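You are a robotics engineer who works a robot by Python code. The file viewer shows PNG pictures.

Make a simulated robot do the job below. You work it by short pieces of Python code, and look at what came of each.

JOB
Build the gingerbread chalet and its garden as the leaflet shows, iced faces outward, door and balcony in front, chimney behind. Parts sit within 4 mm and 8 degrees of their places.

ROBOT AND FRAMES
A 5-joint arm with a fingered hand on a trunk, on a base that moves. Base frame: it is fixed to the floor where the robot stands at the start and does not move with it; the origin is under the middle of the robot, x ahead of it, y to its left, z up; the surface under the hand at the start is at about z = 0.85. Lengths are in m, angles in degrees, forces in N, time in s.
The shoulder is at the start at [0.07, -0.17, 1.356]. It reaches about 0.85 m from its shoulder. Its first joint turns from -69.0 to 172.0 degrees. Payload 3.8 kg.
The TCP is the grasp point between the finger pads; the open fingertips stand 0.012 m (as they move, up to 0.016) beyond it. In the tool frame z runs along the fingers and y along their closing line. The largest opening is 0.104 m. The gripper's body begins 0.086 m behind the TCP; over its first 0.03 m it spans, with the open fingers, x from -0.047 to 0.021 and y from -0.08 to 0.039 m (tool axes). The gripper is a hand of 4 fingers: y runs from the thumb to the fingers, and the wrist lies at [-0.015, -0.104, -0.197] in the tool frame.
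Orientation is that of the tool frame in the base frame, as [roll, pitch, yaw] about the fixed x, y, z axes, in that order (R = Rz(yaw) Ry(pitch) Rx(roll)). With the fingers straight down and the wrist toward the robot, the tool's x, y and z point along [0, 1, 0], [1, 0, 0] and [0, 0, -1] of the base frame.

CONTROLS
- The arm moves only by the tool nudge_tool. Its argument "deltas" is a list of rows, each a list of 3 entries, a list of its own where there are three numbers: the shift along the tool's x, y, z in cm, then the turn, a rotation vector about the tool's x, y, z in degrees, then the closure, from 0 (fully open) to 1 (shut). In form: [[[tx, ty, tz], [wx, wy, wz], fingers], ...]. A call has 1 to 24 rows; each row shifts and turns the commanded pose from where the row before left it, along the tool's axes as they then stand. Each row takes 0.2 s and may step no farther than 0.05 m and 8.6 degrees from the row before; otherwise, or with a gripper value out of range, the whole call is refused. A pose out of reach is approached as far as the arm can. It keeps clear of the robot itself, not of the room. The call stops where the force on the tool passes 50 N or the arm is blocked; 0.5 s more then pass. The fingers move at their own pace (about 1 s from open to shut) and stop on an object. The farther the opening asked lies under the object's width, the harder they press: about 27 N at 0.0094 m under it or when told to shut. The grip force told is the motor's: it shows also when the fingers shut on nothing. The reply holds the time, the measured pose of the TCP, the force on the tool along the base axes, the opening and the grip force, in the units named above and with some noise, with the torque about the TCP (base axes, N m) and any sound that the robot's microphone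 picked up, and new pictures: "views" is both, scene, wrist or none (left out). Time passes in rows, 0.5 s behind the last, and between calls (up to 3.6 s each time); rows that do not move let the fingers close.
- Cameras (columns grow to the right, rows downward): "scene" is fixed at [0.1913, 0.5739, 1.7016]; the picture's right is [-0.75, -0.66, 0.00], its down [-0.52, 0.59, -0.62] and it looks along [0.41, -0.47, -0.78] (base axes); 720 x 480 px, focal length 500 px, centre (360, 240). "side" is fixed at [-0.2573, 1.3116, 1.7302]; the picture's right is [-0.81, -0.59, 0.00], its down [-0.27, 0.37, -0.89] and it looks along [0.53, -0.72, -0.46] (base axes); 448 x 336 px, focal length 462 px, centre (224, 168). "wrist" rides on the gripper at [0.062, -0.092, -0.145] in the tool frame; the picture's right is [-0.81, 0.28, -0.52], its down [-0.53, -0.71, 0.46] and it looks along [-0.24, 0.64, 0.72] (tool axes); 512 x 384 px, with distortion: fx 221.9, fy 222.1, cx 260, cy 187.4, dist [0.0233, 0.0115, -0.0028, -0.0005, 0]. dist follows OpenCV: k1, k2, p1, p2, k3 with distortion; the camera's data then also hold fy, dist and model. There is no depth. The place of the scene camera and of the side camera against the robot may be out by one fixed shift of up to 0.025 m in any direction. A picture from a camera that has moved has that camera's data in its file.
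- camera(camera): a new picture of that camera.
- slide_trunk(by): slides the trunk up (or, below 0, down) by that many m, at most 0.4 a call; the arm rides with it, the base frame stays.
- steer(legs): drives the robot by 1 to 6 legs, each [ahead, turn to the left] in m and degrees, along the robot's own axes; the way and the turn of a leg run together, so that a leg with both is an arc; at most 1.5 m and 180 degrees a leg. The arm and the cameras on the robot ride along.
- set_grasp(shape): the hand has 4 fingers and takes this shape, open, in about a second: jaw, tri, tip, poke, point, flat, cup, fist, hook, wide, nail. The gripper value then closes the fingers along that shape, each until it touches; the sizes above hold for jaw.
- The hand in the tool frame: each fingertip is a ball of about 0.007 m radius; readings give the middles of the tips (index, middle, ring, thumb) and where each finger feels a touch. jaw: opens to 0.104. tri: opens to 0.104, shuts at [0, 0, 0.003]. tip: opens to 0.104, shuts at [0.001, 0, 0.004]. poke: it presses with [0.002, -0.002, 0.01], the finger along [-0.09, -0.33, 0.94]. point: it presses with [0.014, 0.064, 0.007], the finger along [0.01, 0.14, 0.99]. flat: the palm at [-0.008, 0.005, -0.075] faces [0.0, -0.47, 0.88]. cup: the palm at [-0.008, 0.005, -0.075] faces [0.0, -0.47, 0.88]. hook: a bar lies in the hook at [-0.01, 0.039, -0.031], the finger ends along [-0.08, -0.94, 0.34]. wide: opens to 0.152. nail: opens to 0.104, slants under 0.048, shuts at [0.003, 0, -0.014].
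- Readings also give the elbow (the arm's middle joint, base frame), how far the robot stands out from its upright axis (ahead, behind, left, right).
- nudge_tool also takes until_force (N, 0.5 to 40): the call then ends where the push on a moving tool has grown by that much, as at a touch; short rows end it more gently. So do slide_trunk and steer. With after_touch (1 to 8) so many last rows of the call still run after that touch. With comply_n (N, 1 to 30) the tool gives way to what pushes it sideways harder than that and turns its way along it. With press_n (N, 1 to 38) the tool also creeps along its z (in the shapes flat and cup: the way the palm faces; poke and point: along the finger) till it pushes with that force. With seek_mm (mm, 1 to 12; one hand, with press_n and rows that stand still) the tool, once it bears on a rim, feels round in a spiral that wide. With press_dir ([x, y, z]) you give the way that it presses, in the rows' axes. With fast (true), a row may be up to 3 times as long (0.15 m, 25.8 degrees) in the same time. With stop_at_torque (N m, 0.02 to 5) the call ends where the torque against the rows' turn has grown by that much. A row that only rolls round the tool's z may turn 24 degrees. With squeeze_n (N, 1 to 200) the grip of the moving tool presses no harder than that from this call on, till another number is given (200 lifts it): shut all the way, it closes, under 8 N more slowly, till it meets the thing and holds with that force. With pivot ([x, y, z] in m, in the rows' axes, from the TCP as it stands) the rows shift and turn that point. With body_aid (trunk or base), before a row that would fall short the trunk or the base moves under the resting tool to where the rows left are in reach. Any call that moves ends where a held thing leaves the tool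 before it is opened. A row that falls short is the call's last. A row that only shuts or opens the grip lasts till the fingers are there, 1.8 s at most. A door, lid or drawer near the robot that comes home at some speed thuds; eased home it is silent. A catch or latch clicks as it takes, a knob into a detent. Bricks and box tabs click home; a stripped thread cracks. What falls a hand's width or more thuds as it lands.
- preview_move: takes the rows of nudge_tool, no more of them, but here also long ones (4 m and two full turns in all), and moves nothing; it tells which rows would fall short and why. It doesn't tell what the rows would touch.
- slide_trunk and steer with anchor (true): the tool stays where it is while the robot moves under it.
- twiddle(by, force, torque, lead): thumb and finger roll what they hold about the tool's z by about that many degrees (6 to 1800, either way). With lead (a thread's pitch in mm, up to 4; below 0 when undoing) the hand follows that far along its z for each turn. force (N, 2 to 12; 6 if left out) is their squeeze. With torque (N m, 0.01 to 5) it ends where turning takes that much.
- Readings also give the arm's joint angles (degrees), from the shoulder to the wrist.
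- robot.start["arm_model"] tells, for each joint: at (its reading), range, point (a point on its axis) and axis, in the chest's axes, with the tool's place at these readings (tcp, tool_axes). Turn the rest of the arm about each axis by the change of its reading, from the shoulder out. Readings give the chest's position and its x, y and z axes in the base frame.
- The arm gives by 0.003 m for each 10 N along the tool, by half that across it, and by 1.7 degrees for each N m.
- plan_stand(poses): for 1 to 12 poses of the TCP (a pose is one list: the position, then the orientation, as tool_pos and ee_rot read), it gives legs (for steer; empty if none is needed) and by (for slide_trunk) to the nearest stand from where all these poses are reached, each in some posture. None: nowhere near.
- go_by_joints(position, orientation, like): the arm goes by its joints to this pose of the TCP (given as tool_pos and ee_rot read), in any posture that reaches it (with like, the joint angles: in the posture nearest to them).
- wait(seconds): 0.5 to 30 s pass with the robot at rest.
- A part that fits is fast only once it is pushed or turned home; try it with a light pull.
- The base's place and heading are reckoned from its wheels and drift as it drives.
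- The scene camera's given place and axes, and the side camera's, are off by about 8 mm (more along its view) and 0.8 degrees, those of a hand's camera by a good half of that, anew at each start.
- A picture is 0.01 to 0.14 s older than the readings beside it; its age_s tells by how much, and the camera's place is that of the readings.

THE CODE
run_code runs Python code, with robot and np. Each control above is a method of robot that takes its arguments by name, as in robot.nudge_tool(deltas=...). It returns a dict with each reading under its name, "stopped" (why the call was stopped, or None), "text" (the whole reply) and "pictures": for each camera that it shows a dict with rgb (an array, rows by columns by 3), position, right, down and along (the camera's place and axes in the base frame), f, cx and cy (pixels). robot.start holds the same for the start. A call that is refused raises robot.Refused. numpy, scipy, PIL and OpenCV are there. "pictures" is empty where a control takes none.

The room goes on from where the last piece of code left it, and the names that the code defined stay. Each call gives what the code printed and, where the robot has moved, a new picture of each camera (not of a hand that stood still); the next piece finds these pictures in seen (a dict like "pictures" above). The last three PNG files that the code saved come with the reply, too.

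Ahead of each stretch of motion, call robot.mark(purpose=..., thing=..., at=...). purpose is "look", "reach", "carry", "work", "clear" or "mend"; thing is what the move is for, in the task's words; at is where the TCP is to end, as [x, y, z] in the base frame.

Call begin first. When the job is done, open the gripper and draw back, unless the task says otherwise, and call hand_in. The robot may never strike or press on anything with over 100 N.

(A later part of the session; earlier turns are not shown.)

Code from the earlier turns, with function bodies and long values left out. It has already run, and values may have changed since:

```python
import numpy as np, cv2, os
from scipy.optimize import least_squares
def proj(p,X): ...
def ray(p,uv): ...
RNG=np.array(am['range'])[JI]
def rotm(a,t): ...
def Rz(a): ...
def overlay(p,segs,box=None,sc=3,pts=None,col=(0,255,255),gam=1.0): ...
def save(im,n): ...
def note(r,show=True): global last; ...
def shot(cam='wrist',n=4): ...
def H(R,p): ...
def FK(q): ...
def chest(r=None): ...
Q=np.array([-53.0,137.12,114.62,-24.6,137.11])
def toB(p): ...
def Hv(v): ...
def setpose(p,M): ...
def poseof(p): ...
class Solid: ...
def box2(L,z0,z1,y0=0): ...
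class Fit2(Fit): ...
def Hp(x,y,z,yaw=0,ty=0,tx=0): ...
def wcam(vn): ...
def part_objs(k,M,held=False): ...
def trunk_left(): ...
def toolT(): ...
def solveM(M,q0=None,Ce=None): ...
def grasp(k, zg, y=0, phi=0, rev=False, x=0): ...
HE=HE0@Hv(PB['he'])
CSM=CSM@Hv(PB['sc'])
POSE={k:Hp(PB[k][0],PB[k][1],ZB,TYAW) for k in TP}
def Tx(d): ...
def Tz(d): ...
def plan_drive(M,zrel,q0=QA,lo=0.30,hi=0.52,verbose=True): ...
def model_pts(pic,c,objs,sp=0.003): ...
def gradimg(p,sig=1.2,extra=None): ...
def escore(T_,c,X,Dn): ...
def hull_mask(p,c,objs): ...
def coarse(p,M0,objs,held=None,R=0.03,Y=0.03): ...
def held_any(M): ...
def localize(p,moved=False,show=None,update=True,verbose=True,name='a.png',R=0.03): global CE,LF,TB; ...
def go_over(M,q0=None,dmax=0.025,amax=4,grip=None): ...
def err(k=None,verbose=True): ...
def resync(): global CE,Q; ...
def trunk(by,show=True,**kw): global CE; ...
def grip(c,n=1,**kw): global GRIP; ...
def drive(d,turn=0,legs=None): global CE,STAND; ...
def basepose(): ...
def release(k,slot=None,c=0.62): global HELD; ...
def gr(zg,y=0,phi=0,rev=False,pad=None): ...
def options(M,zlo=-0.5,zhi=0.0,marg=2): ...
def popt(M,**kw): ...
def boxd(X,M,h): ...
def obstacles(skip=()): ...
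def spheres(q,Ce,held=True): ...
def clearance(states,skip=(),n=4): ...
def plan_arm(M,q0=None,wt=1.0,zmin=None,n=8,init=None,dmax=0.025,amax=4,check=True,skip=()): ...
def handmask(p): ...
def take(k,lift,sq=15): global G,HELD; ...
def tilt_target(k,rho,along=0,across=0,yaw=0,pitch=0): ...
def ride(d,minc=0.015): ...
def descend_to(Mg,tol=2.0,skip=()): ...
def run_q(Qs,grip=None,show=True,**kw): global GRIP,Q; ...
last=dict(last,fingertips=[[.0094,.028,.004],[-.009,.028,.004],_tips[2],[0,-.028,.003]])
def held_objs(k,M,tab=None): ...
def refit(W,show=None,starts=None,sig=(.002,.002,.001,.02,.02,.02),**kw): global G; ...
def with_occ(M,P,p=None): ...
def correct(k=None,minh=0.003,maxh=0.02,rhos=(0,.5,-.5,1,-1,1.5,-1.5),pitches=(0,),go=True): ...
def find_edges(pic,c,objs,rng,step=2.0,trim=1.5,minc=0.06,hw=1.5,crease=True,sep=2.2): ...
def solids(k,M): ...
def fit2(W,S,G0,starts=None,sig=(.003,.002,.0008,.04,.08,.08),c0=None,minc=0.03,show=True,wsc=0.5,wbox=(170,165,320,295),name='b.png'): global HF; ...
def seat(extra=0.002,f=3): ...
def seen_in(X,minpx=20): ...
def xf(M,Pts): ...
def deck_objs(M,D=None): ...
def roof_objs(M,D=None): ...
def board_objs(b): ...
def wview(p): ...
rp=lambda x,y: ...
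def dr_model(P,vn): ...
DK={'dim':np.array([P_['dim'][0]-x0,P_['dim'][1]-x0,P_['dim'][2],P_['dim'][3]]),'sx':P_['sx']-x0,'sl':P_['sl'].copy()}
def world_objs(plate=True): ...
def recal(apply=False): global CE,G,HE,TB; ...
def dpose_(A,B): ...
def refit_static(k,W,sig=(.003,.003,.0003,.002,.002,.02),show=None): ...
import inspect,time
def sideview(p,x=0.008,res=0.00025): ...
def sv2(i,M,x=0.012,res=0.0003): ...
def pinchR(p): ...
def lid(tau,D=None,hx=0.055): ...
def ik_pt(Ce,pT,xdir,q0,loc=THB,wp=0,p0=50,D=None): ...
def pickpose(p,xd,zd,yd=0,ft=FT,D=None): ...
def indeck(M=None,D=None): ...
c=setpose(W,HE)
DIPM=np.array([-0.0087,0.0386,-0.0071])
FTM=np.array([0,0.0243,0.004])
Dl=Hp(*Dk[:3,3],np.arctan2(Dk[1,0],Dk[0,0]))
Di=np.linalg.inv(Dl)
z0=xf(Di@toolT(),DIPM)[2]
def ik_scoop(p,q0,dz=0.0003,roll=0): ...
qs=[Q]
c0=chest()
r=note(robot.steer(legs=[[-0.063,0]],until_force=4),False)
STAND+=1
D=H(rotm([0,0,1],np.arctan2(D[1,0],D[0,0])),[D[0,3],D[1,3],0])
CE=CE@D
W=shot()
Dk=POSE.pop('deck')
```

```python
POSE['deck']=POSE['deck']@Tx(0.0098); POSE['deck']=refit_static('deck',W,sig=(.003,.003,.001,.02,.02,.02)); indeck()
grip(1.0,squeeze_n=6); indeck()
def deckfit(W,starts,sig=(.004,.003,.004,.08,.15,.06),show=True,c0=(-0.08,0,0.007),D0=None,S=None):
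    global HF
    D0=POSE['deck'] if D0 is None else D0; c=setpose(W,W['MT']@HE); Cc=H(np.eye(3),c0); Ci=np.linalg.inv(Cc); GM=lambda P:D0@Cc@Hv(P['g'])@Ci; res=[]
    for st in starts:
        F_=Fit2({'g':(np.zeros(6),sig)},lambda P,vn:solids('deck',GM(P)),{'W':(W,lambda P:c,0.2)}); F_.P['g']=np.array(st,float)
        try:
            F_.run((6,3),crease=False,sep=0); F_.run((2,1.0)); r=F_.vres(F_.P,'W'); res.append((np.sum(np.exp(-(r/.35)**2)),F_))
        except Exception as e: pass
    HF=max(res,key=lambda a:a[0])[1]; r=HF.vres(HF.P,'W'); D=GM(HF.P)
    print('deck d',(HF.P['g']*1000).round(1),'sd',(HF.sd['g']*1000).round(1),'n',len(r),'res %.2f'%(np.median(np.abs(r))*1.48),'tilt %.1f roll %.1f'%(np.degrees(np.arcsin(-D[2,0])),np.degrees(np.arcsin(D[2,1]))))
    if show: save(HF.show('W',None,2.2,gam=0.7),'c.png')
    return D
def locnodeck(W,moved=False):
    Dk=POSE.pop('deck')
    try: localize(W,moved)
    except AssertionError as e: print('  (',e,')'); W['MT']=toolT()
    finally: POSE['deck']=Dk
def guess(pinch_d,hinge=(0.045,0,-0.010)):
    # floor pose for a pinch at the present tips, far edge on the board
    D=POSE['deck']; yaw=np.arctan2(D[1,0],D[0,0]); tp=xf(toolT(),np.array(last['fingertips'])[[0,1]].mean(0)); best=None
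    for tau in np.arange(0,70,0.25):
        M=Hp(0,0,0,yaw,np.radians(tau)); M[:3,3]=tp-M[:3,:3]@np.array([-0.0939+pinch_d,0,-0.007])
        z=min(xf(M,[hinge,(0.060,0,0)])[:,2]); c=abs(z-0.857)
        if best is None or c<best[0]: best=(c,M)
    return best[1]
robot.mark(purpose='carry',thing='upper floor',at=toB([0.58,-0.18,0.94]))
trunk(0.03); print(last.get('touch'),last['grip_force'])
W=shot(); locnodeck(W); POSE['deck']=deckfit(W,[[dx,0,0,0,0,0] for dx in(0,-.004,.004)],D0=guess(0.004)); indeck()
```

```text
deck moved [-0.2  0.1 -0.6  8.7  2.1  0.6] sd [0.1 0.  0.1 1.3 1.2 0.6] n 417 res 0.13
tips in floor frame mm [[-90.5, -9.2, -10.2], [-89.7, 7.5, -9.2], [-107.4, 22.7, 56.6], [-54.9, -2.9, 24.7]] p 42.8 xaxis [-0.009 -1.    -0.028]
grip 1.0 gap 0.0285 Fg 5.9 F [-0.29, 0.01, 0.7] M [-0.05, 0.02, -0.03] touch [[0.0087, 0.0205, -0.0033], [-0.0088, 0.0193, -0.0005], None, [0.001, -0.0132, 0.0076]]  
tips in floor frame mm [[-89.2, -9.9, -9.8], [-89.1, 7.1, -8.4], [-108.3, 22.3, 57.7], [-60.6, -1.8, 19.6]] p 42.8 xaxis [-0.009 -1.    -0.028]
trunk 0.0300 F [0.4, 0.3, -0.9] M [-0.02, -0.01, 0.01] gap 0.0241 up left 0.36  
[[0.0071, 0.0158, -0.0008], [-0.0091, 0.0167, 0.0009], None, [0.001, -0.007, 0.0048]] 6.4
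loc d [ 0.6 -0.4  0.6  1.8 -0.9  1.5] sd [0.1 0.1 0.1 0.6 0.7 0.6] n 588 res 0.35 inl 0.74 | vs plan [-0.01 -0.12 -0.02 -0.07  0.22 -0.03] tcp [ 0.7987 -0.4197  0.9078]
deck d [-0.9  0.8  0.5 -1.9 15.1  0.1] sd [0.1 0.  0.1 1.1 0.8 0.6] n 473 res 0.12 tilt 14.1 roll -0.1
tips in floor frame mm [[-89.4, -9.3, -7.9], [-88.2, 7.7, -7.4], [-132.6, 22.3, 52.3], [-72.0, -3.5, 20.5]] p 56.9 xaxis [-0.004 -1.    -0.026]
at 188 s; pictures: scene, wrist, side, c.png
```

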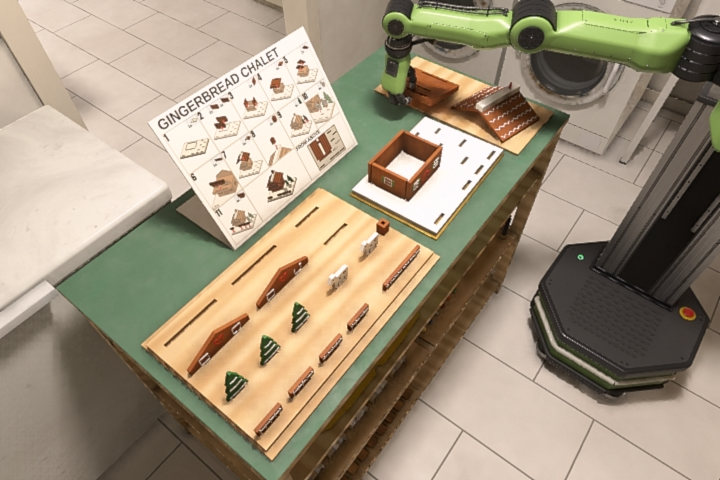

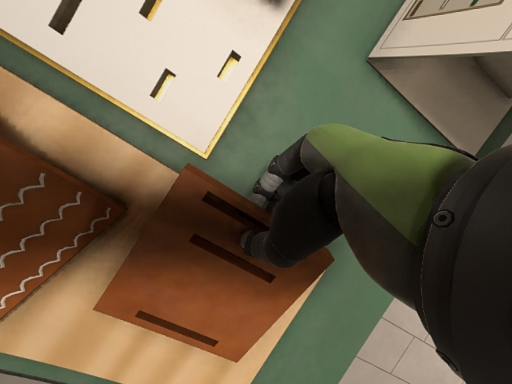

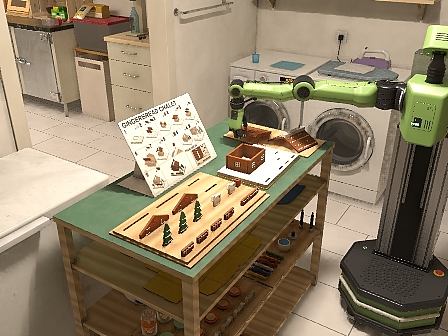

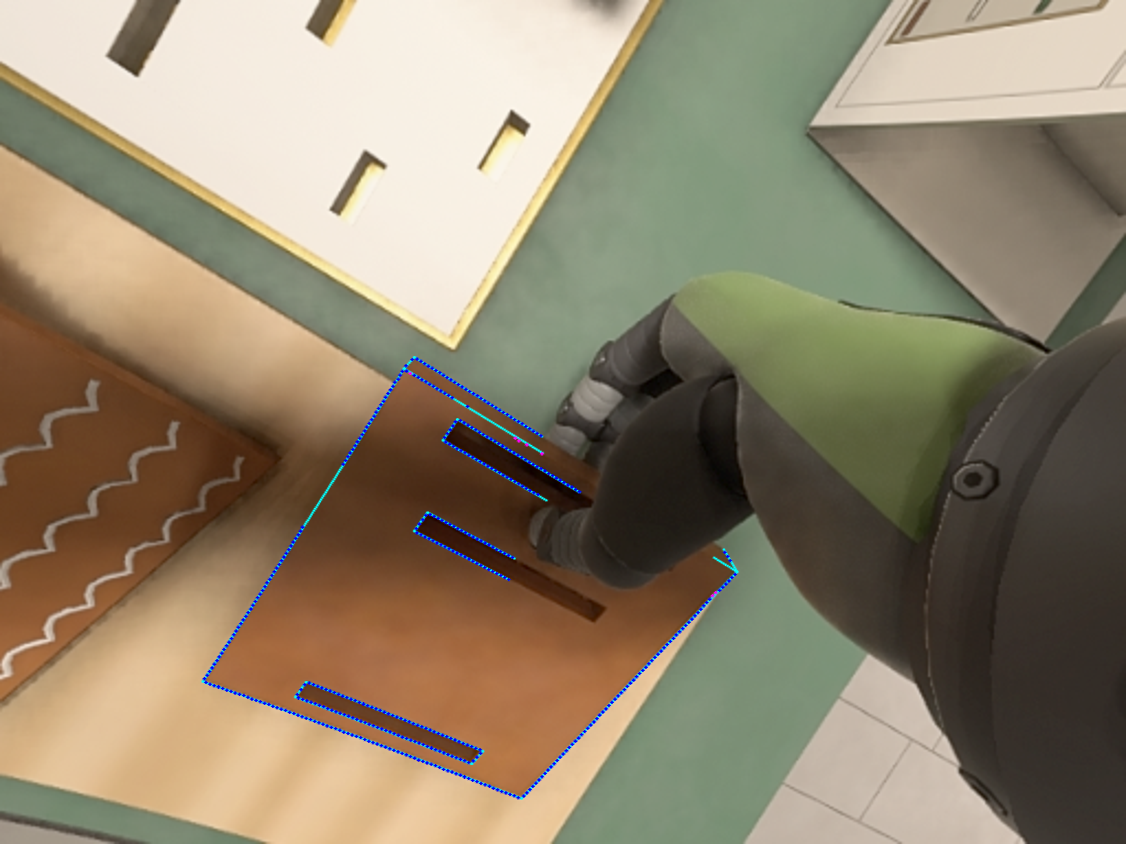

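```python
Dk=POSE['deck']; Dl=Hp(*Dk[:3,3],np.arctan2(Dk[1,0],Dk[0,0])); Di=np.linalg.inv(Dl); FTM=np.array([0,0.0175,0.004]); t0=xf(Di@toolT(),FTM)
def ik_sc2(p,dz,q0,roll=0,dy=0):
    def f(q):
        L=Di@CE@FK(q); t=xf(L,FTM); return np.r_[(t[1]-t0[1]-dy)*100,(t[2]-t0[2]-dz)*100,L[0,0]*30,(L[2,0]-np.radians(roll))*30,(np.degrees(np.arccos(-L[2,2]))-p)*0.5]
    r=least_squares(f,q0,bounds=(RNG[:,0],RNG[:,1])); return r.x,np.linalg.norm(r.fun)
qs=[Q]
for u in (0.1,0.25,0.4,0.55,0.7,0.85,1):
    q,e=ik_sc2(42.8+u*6.2,u*0.034,qs[-1],-1.5*(1-u),0.001*u); qs.append(q); print(q.round(1),round(e,3),((xf(Di@CE@FK(q),FTM)-t0)*1000).round(1))
run_q(np.array(qs),until_force=8); print(last.get('touch'),last['grip_force'])
W=shot(); locnodeck(W); POSE['deck']=deckfit(W,[[dx,0,0,0,0,0] for dx in(0,-.004,.004)],D0=guess(0.009)); indeck()
```

```text
[ 82.9  64.3   7.  -95.4 -65.7] 0.0 [0.8 0.1 3.4]
[ 82.   64.6   8.6 -97.2 -66. ] 0.0 [6.4 0.3 8.5]
[ 81.2  64.9  10.1 -98.9 -66.3] 0.0 [12.3  0.4 13.6]
[  80.4   65.3   11.7 -100.7  -66.7] 0.0 [18.6  0.5 18.7]
[  79.5   65.7   13.1 -102.4  -67.2] 0.0 [25.2  0.7 23.8]
[  78.7   66.1   14.5 -104.   -67.7] 0.0 [32.1  0.9 28.9]
[  77.8   66.6   15.9 -105.6  -68.2] 0.0 [39.3  1.  34. ]
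arm 7 rows; joints-cmd [ 0.1  0.1  0.1 -0.1 -0.1] F [-0.6, 0.6, -0.3] gap 0.0189 
[[0.0079, 0.0113, 0.0015], [-0.0096, 0.0126, 0.0022], None, [0.0004, -0.0049, 0.0057]] 5.5
loc d [-1.   0.2 -0.3 -1.6 -1.2 -1.1] sd [0.1 0.1 0.1 0.5 0.7 0.3] n 658 res 0.26 inl 0.76 | vs plan [ 0.19 -0.25  0.51 -0.06  0.03  0.02] tcp [ 0.7993 -0.4576  0.9433]
deck d [ -0.2   0.8   0.2  17.5  -5.5 -29.2] sd [0.1 0.  0.1 1.  0.6 0.8] n 409 res 0.15 tilt 31.2 roll -0.0
tips in floor frame mm [[-84.5, -9.8, -7.3], [-84.9, 7.6, -7.0], [-150.5, 21.5, 25.9], [-81.7, -1.6, 20.6]] p 80.2 xaxis [ 0.029 -0.999  0.018]
at 192 s; pictures: scene, wrist, side, c.png
```

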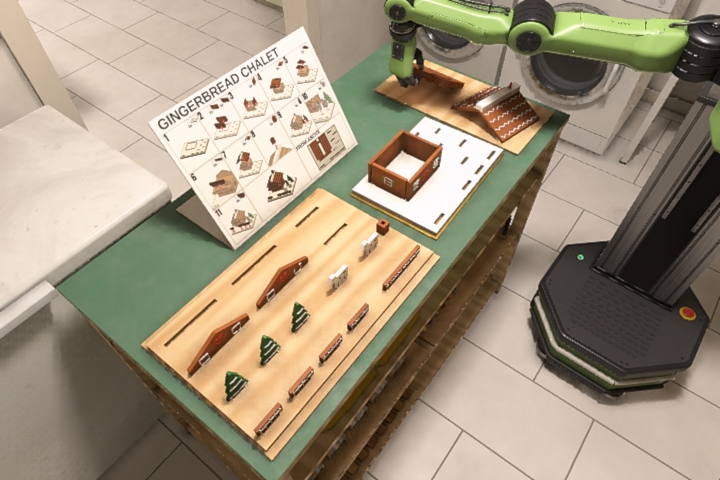

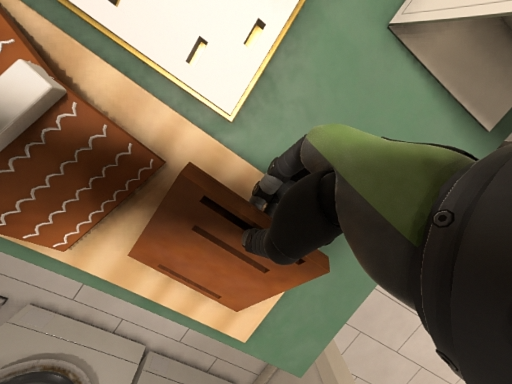

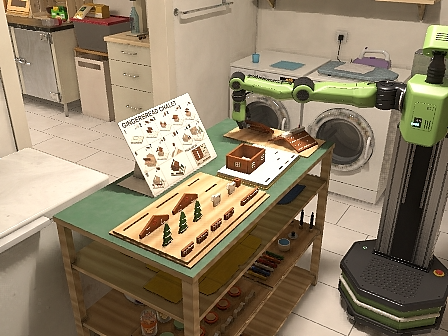

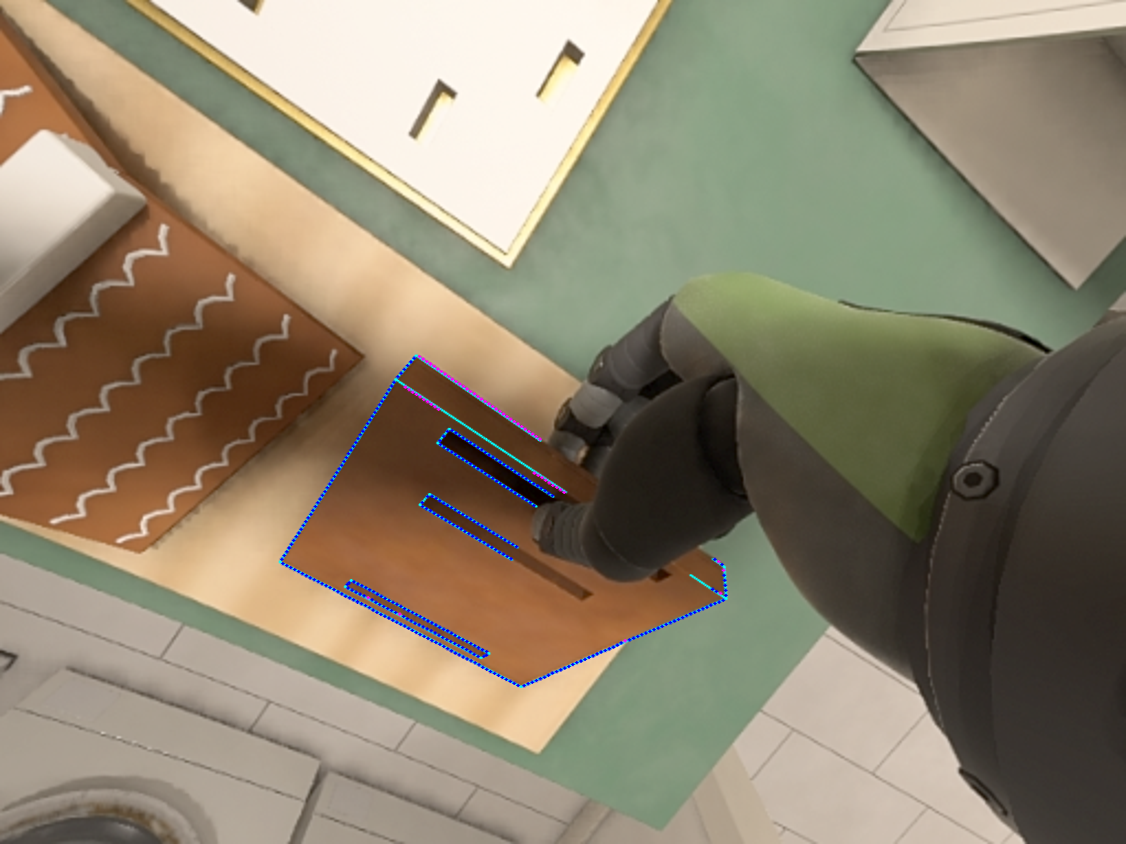

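```python
grip(1.0,squeeze_n=13); trunk(0.05); print(last.get('touch'),last['grip_force'],last['fingertips'])
W=shot(); locnodeck(W)
D=POSE['deck']; yaw=np.arctan2(D[1,0],D[0,0]); th=xf(toolT(),last['fingertips'][3]); D0=Hp(0,0,0,yaw,np.radians(48)); D0[:3,3]=th-D0[:3,:3]@np.array([-0.0825,-0.0016,0.0205])
POSE['deck']=deckfit(W,[[0,0,0,0,np.radians(a),0] for a in(-8,-4,0,4,8)],D0=D0); indeck(); print('lowest',xf(POSE['deck'],[(0.045,0,-0.010),(0.060,0,0)])[:,2])
```

```text
grip 1.0 gap 0.0163 Fg 13.1 F [0.23, 0.85, -0.59] M [-0.04, 0.01, -0.02] touch [[0.0078, 0.0117, 0.0021], [-0.009, 0.0111, 0.0015], None, [0.0013, -0.0055, 0.0039]]  
trunk 0.0500 F [-1.4, -0.4, -2.9] M [0.16, -0.04, 0.0] gap 0.0153 up left 0.31  
[[0.0085, 0.0113, 0.0041], [-0.0094, 0.0097, 0.0043], None, [-0.0004, -0.0049, 0.0018]] 13.4 [[0.0079, 0.0162, 0.0032], [-0.0087, 0.0158, 0.0019], [-0.0249, -0.0041, -0.0662], [0.0004, -0.0111, 0.0029]]
loc d [ 0.7  1.2 -0.2 -0.8  2.1  2. ] sd [0.1 0.1 0.1 0.7 0.7 0.4] n 712 res 0.34 inl 0.71 | vs plan [ 1.92 -0.39 -0.7   0.34  0.12  0.08] tcp [ 0.8012 -0.458   0.9926]
deck d [  4.   -0.3  -0.9  20.8 104.5 -16.2] sd [0.1 0.  0.1 0.9 0.8 1.3] n 219 res 0.15 tilt 54.0 roll 0.0
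tips in floor frame mm [[-81.3, -9.8, -5.5], [-83.3, 6.8, -6.2], [-154.6, 20.8, -2.6], [-87.9, -1.1, 20.7]] p 102.6 xaxis [ 0.034 -0.998  0.052]
lowest [0.8735 0.8672]
at 193 s; pictures: scene, wrist, side, c.png
```

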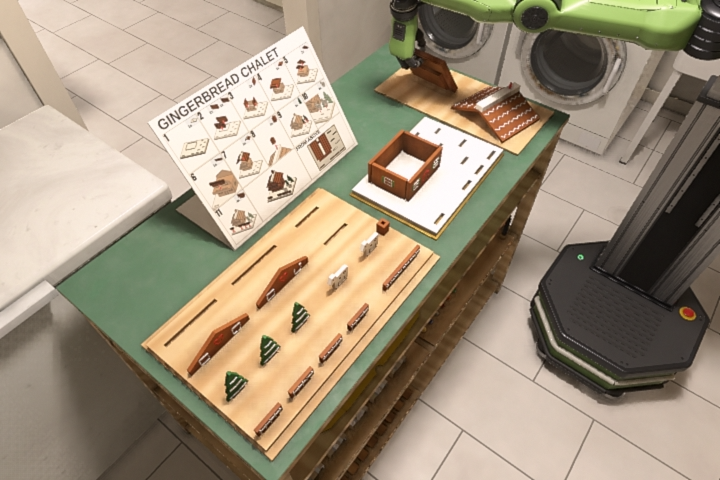

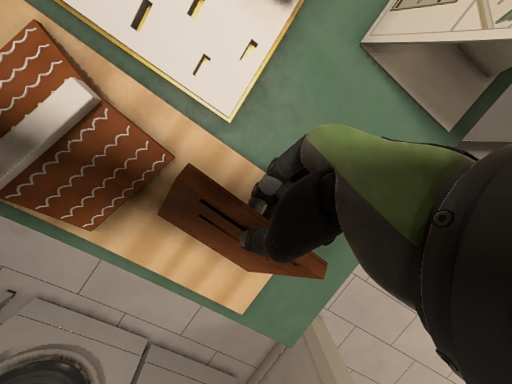

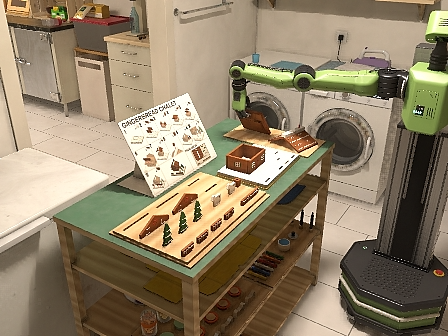

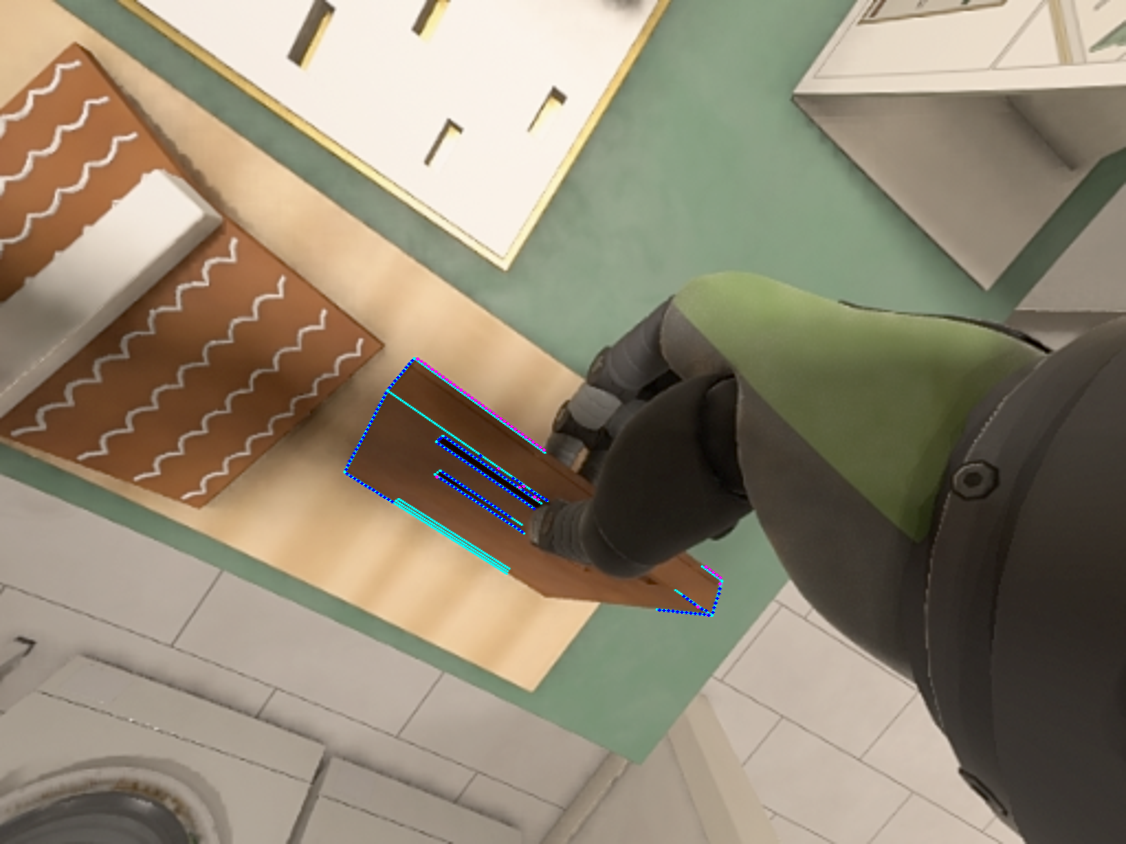

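```python
robot.mark(purpose='mend',thing='upper floor',at=toB(toolT()[:3,3]+[0,0,-0.028]))
trunk(-0.0135,until_force=3); print(last.get('touch'))
Wa=shot(); locnodeck(Wa); POSE['deck']=deckfit(Wa,[[0,0,0,0,np.radians(a),0] for a in(-3,0,3)],D0=Tz(Wa['MT'][2,3]-W['MT'][2,3])@POSE['deck']); indeck(); print('lowest',xf(POSE['deck'],[(0.045,0,-0.010),(0.060,0,0)])[:,2]); W=Wa
print(robot.wait(seconds=0.5)['mean force'])
```

```text
trunk -0.0135 F [0.0, 0.1, -1.2] M [0.14, -0.02, 0.0] gap 0.0159 up left 0.324  
[[0.0084, 0.0107, 0.0039], [-0.0091, 0.0097, 0.0028], None, [0.0003, -0.0063, 0.0013]]
loc d [-0.3 -0.6  0.5 -1.3 -1.1 -1.8] sd [0.1 0.1 0.1 0.6 0.7 0.4] n 699 res 0.25 inl 0.70 | vs plan [-1.05 -0.11  1.41 -0.12 -0.16 -0.08] tcp [ 0.8002 -0.4581  0.9805]
deck d [ -0.2  -0.9   0.3  -3.4 -39.1   0.7] sd [0.1 0.  0.  0.9 0.7 1.3] n 228 res 0.14 tilt 51.8 roll -0.1
tips in floor frame mm [[-81.5, -9.8, -5.6], [-83.4, 6.8, -6.1], [-154.6, 20.7, 0.2], [-87.4, -0.6, 19.7]] p 100.5 xaxis [ 0.037 -0.998  0.045]
lowest [0.8641 0.8585]
[0.42, 0.2, -2.31]
at 195 s; pictures: scene, wrist, side, c.png
```

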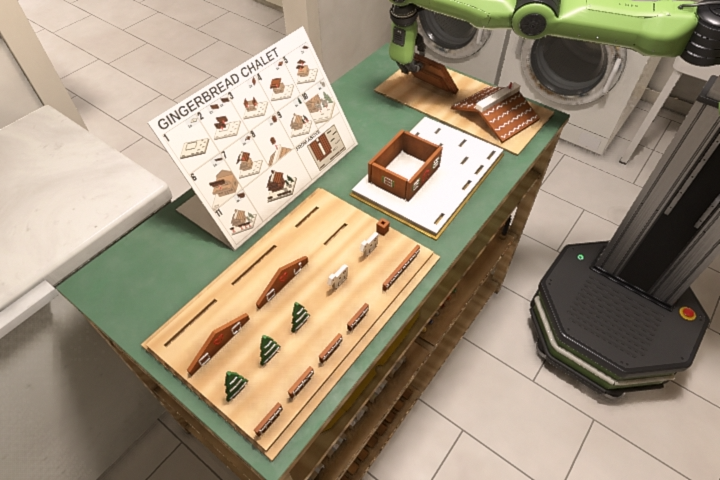

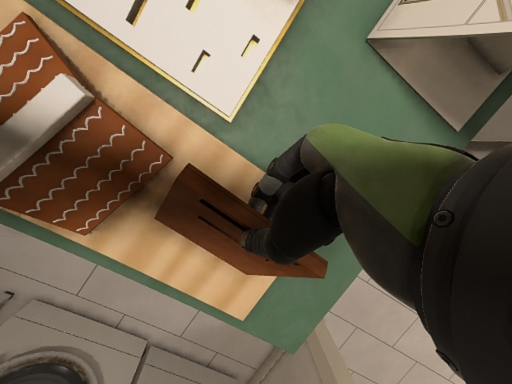

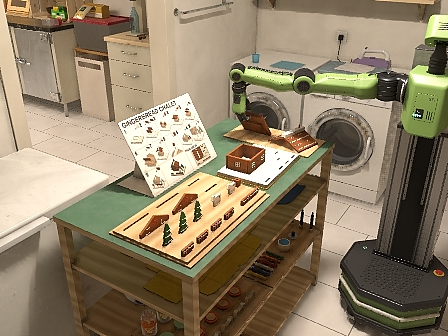

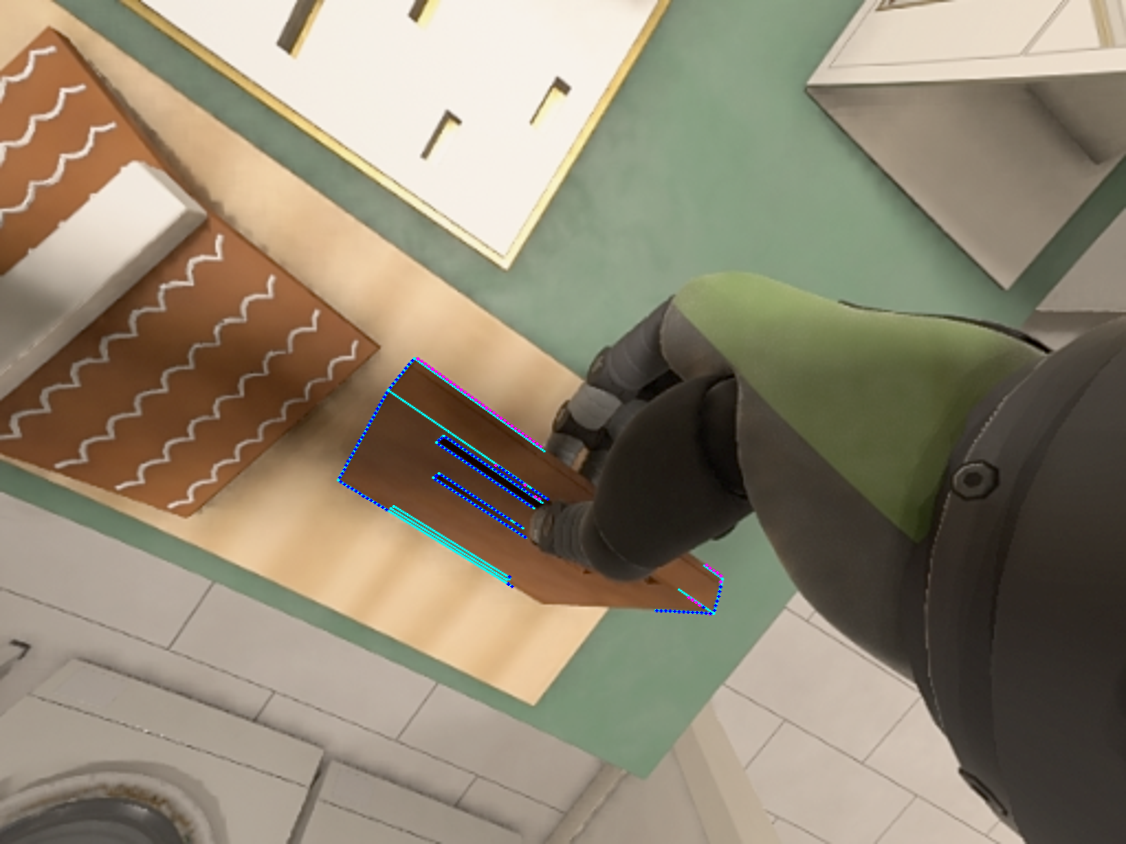

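```python
grip(0.79); trunk(-0.018,until_force=4); print(last.get('touch'))
grip(1.0,squeeze_n=14)
Wa=shot(); locnodeck(Wa)
D=POSE['deck']; D0=D@Tx(0.06)@H(rotm([0,1,0],np.radians(-5)),[0,0,0])@Tx(-0.06)
POSE['deck']=deckfit(Wa,[[dx,0,0,0,np.radians(a),0] for a in(-2,0,2) for dx in(-.003,0,.003)],D0=D0); indeck(); print('lowest',xf(POSE['deck'],[(0.045,0,-0.010),(0.060,0,0)])[:,2]); W=Wa
```

```text
grip 0.79 gap 0.02 Fg 0.2 F [0.12, 0.25, -1.56] M [-0.02, -0.05, -0.02] touch [[0.009, 0.0124, 0.0036], [-0.0081, 0.0119, 0.0039], None, None]  
trunk -0.0180 F [-0.5, 0.7, -1.1] M [-0.03, 0.02, 0.0] gap 0.0216 up left 0.342  
[[0.0096, 0.0138, 0.0036], [-0.0089, 0.012, 0.0026], None, None]
grip 1.0 gap 0.015 Fg 14.1 F [0.0, 0.3, -0.52] M [-0.04, -0.02, 0.02] touch [[0.0094, 0.0164, 0.0026], [-0.0099, 0.0152, 0.0038], None, [0.0005, 0.0, 0.0047]]  
loc d [ 0.4  0.1 -0.  -0.6 -1.1  1.5] sd [0.1 0.1 0.1 0.6 0.6 0.3] n 708 res 0.34 inl 0.72 | vs plan [-0.94 -0.41 -0.17 -0.25  0.02 -0.  ] tcp [ 0.7992 -0.4585  0.9623]
deck d [  11.    -1.6   -4.    -8.8 -107.5   12.7] sd [0.1 0.  0.1 1.  0.6 1. ] n 350 res 0.14 tilt 40.6 roll 0.1
tips in floor frame mm [[-79.0, -9.8, -5.1], [-79.3, 8.0, -5.0], [-143.5, 23.0, 21.3], [-81.7, -0.3, 20.0]] p 89.7 xaxis [ 0.031 -0.999  0.029]
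lowest [0.8602 0.8581]
at 200 s; pictures: scene, wrist, side, c.png
```

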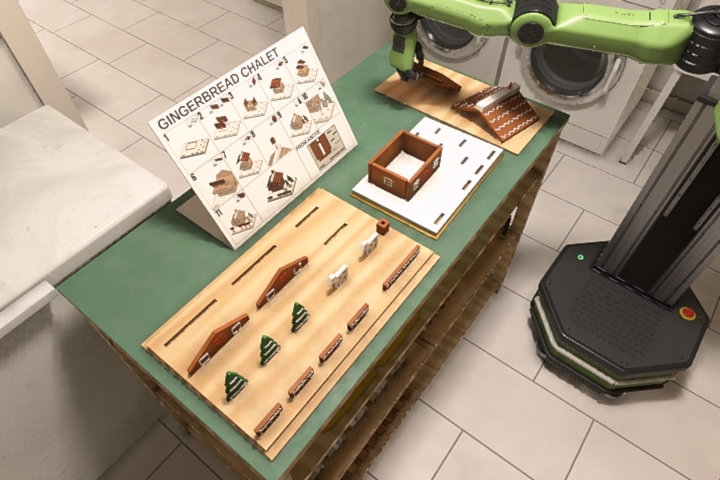

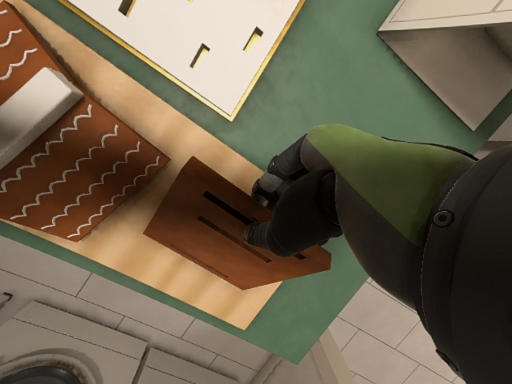

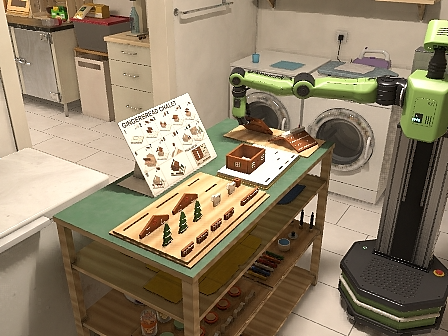

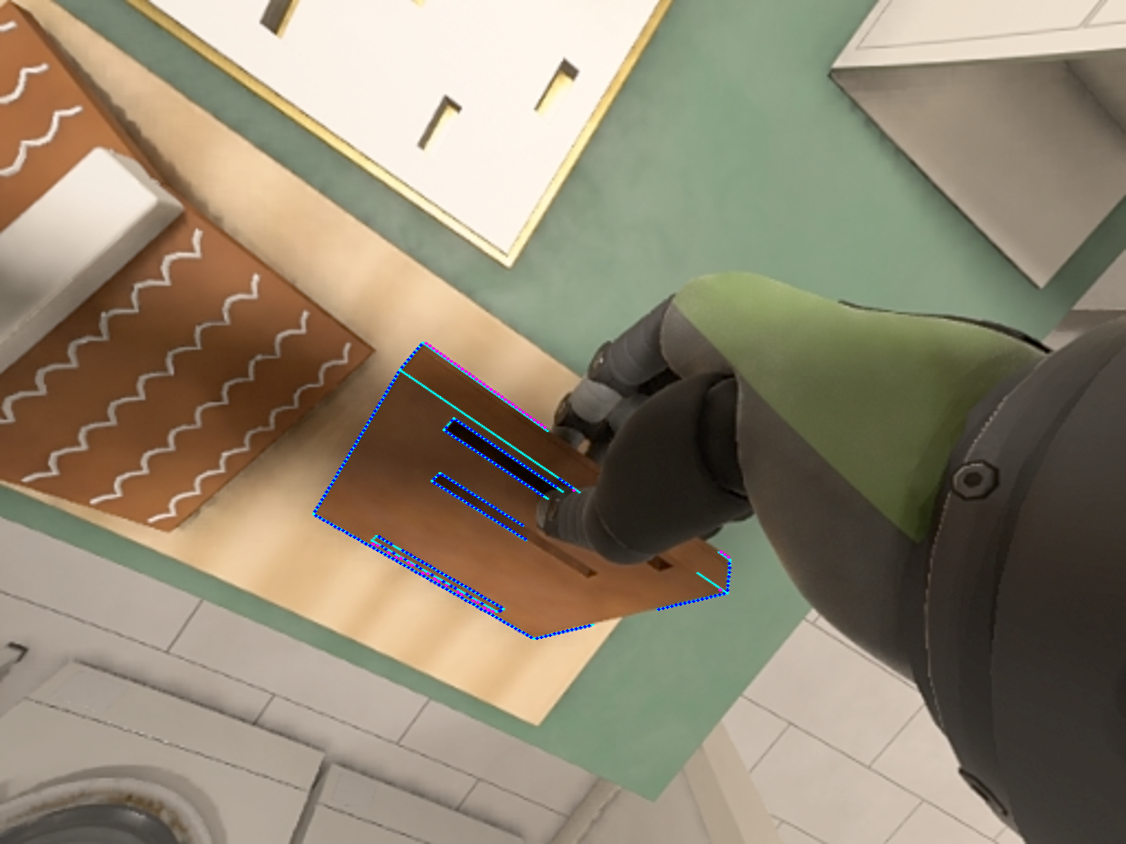

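```python
robot.mark(purpose='carry',thing='upper floor',at=toB([0.58,-0.18,0.94]))
def relfit(W,Gd,starts=None,**kw):
    D=deckfit(W,starts or [[dx,0,0,0,np.radians(a),0] for a in(-3,0,3) for dx in(-.002,.002)],D0=W['MT']@Gd,**kw); return np.linalg.inv(W['MT'])@D
def droop(Gd,a,c0=(-0.08,0,0.007)): Cc=H(np.eye(3),c0); return Gd@Cc@H(rotm([0,1,0],np.radians(a)),[0,0,0])@np.linalg.inv(Cc)
G=np.linalg.inv(toolT())@POSE['deck']
grip(1.0,squeeze_n=16); trunk(0.21); print(last.get('touch'),last['grip_force'])
W=shot(); locnodeck(W); G=relfit(W,droop(G,11)); POSE['deck']=toolT()@G; indeck()
S=shot('scene',8); Sd=shot('side',8); cs=setpose(S,CSM); u=proj(cs,POSE['deck'][:3,3])[0]; print(u)
a=overlay(cs,[],(360,0,500,100),8,gam=0.6); b=overlay(Sd,[],(215,60,305,140),10,gam=0.6); save(np.hstack([a,b[:,:860]]),'a.png')
```

```text
grip 1.0 gap 0.0147 Fg 16.4 F [-0.04, 0.46, 0.3] M [-0.08, 0.03, 0.0] touch [[0.0085, 0.0159, 0.0022], [-0.0081, 0.0144, 0.0031], None, [0.0007, 0.0001, 0.0053]]  
trunk 0.2100 F [0.3, 1.2, -1.3] M [0.15, -0.02, 0.01] gap 0.0142 up left 0.132  
[[0.0078, 0.0155, 0.0036], [-0.0079, 0.0136, 0.004], None, [0.0012, -0.0023, -0.0026]] 16.4
loc d [-0.1 -1.1  1.2  0.4  0.1 -2.2] sd [0.3 0.4 0.3 1.  0.9 0.4] n 724 res 0.22 inl 0.81 | vs plan [ 0.35 -0.4   0.04  0.03 -0.1  -0.03] tcp [ 0.7996 -0.4589  1.1724]
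deck d [  0.4   0.1   0.7  19.9 -34.4  -9.1] sd [0.1 0.  0.  0.8 0.7 1.2] n 235 res 0.11 tilt 49.7 roll 0.5
tips in floor frame mm [[-79.4, -9.2, -4.5], [-79.4, 6.5, -4.6], [-151.2, 21.1, 5.8], [-83.2, -1.7, 17.1]] p 98.6 xaxis [ 0.036 -0.998  0.053]
[435.4077   4.8523]
at 203 s; pictures: scene, wrist, side, c.png, a.png
```

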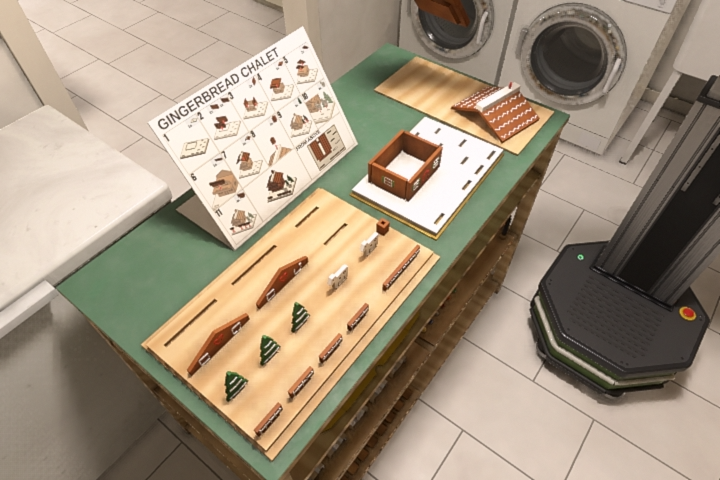

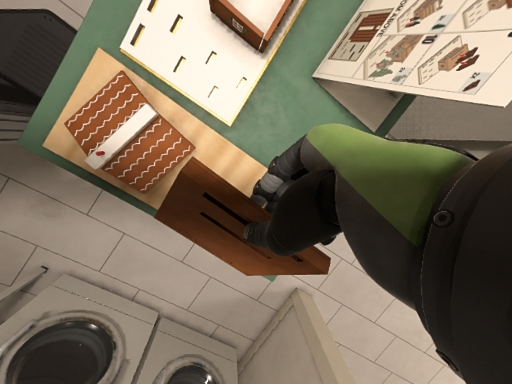

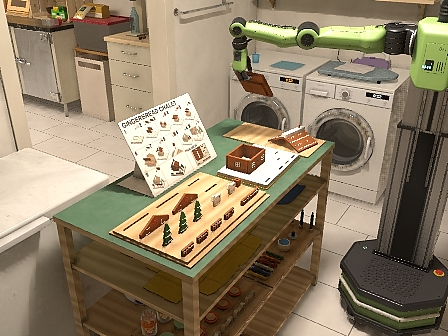

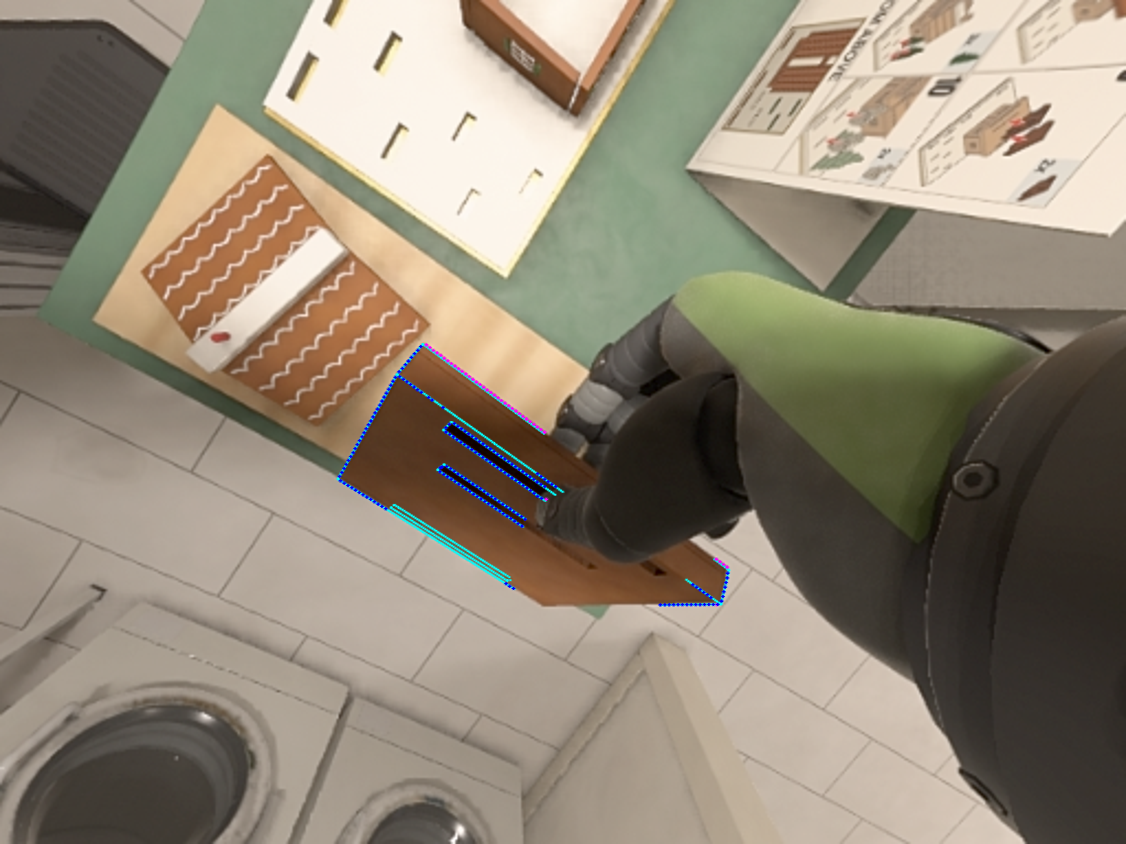

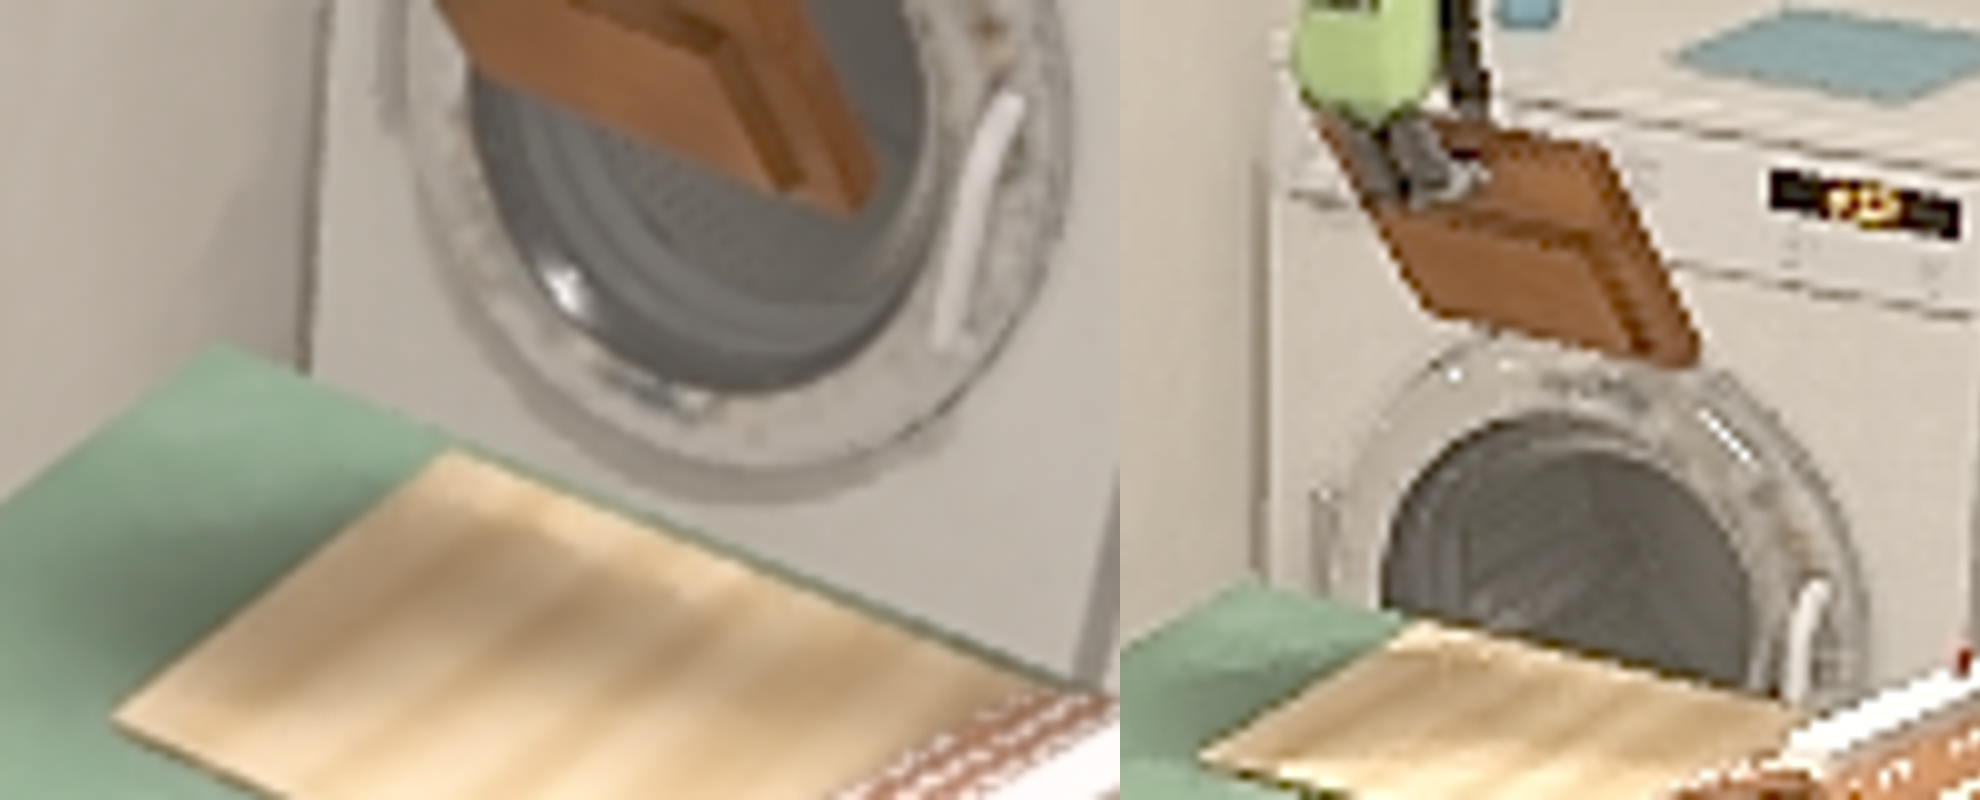

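```python
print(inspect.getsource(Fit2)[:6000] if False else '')
cw=setpose(W,W['MT']@HE); Dn=W['MT']@G
def dmodel(P,vn):
    M=Dn@Hv(P['g']); x0,x1,w,th=DK['dim']; t=P['t'][0]
    o=[Solid(box2(w,-t,th),x0,x1,M,name='deck'),deck_objs(M)[1]]
    if vn!='W':
        a,b,h=P['p']; o.append(Solid(box2(b,-t-h,-t),-a/2,a/2,M,name='plug'))
    return o
SD0=H(Rz(-5),[0,0,0])@poseof(Sd)
F_=Fit2({'g':(np.zeros(6),[.001,.001,.001,.01,.01,.01]),'t':(np.array([0.0005]),[.002]),'p':(np.array([.09,.12,.009]),[.005,.005,.003]),'s':(np.zeros(3),[.003,.003,.003])},dmodel,
   {'W':(W,lambda P:cw,0.2),'S':(S,lambda P:setpose(S,H(np.eye(3),P['s'])@CSM),0.2)})
F_.run((2,1.5,1.0),step=1.0,minc=0.04)
for k in F_.P: print(k,(F_.P[k]*1000).round(1),(F_.sd[k]*1000).round(1))
save(F_.show('S',(400,0,485,40),18,gam=0.6),'a.png'); save(F_.show('W',(140,140,350,290),5,gam=0.6),'b.png')
```

```text
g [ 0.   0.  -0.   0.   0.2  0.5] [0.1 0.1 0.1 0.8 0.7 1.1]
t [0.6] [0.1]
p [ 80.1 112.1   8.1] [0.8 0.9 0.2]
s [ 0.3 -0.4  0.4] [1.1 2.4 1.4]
at 203 s; pictures: a.png, b.png
```

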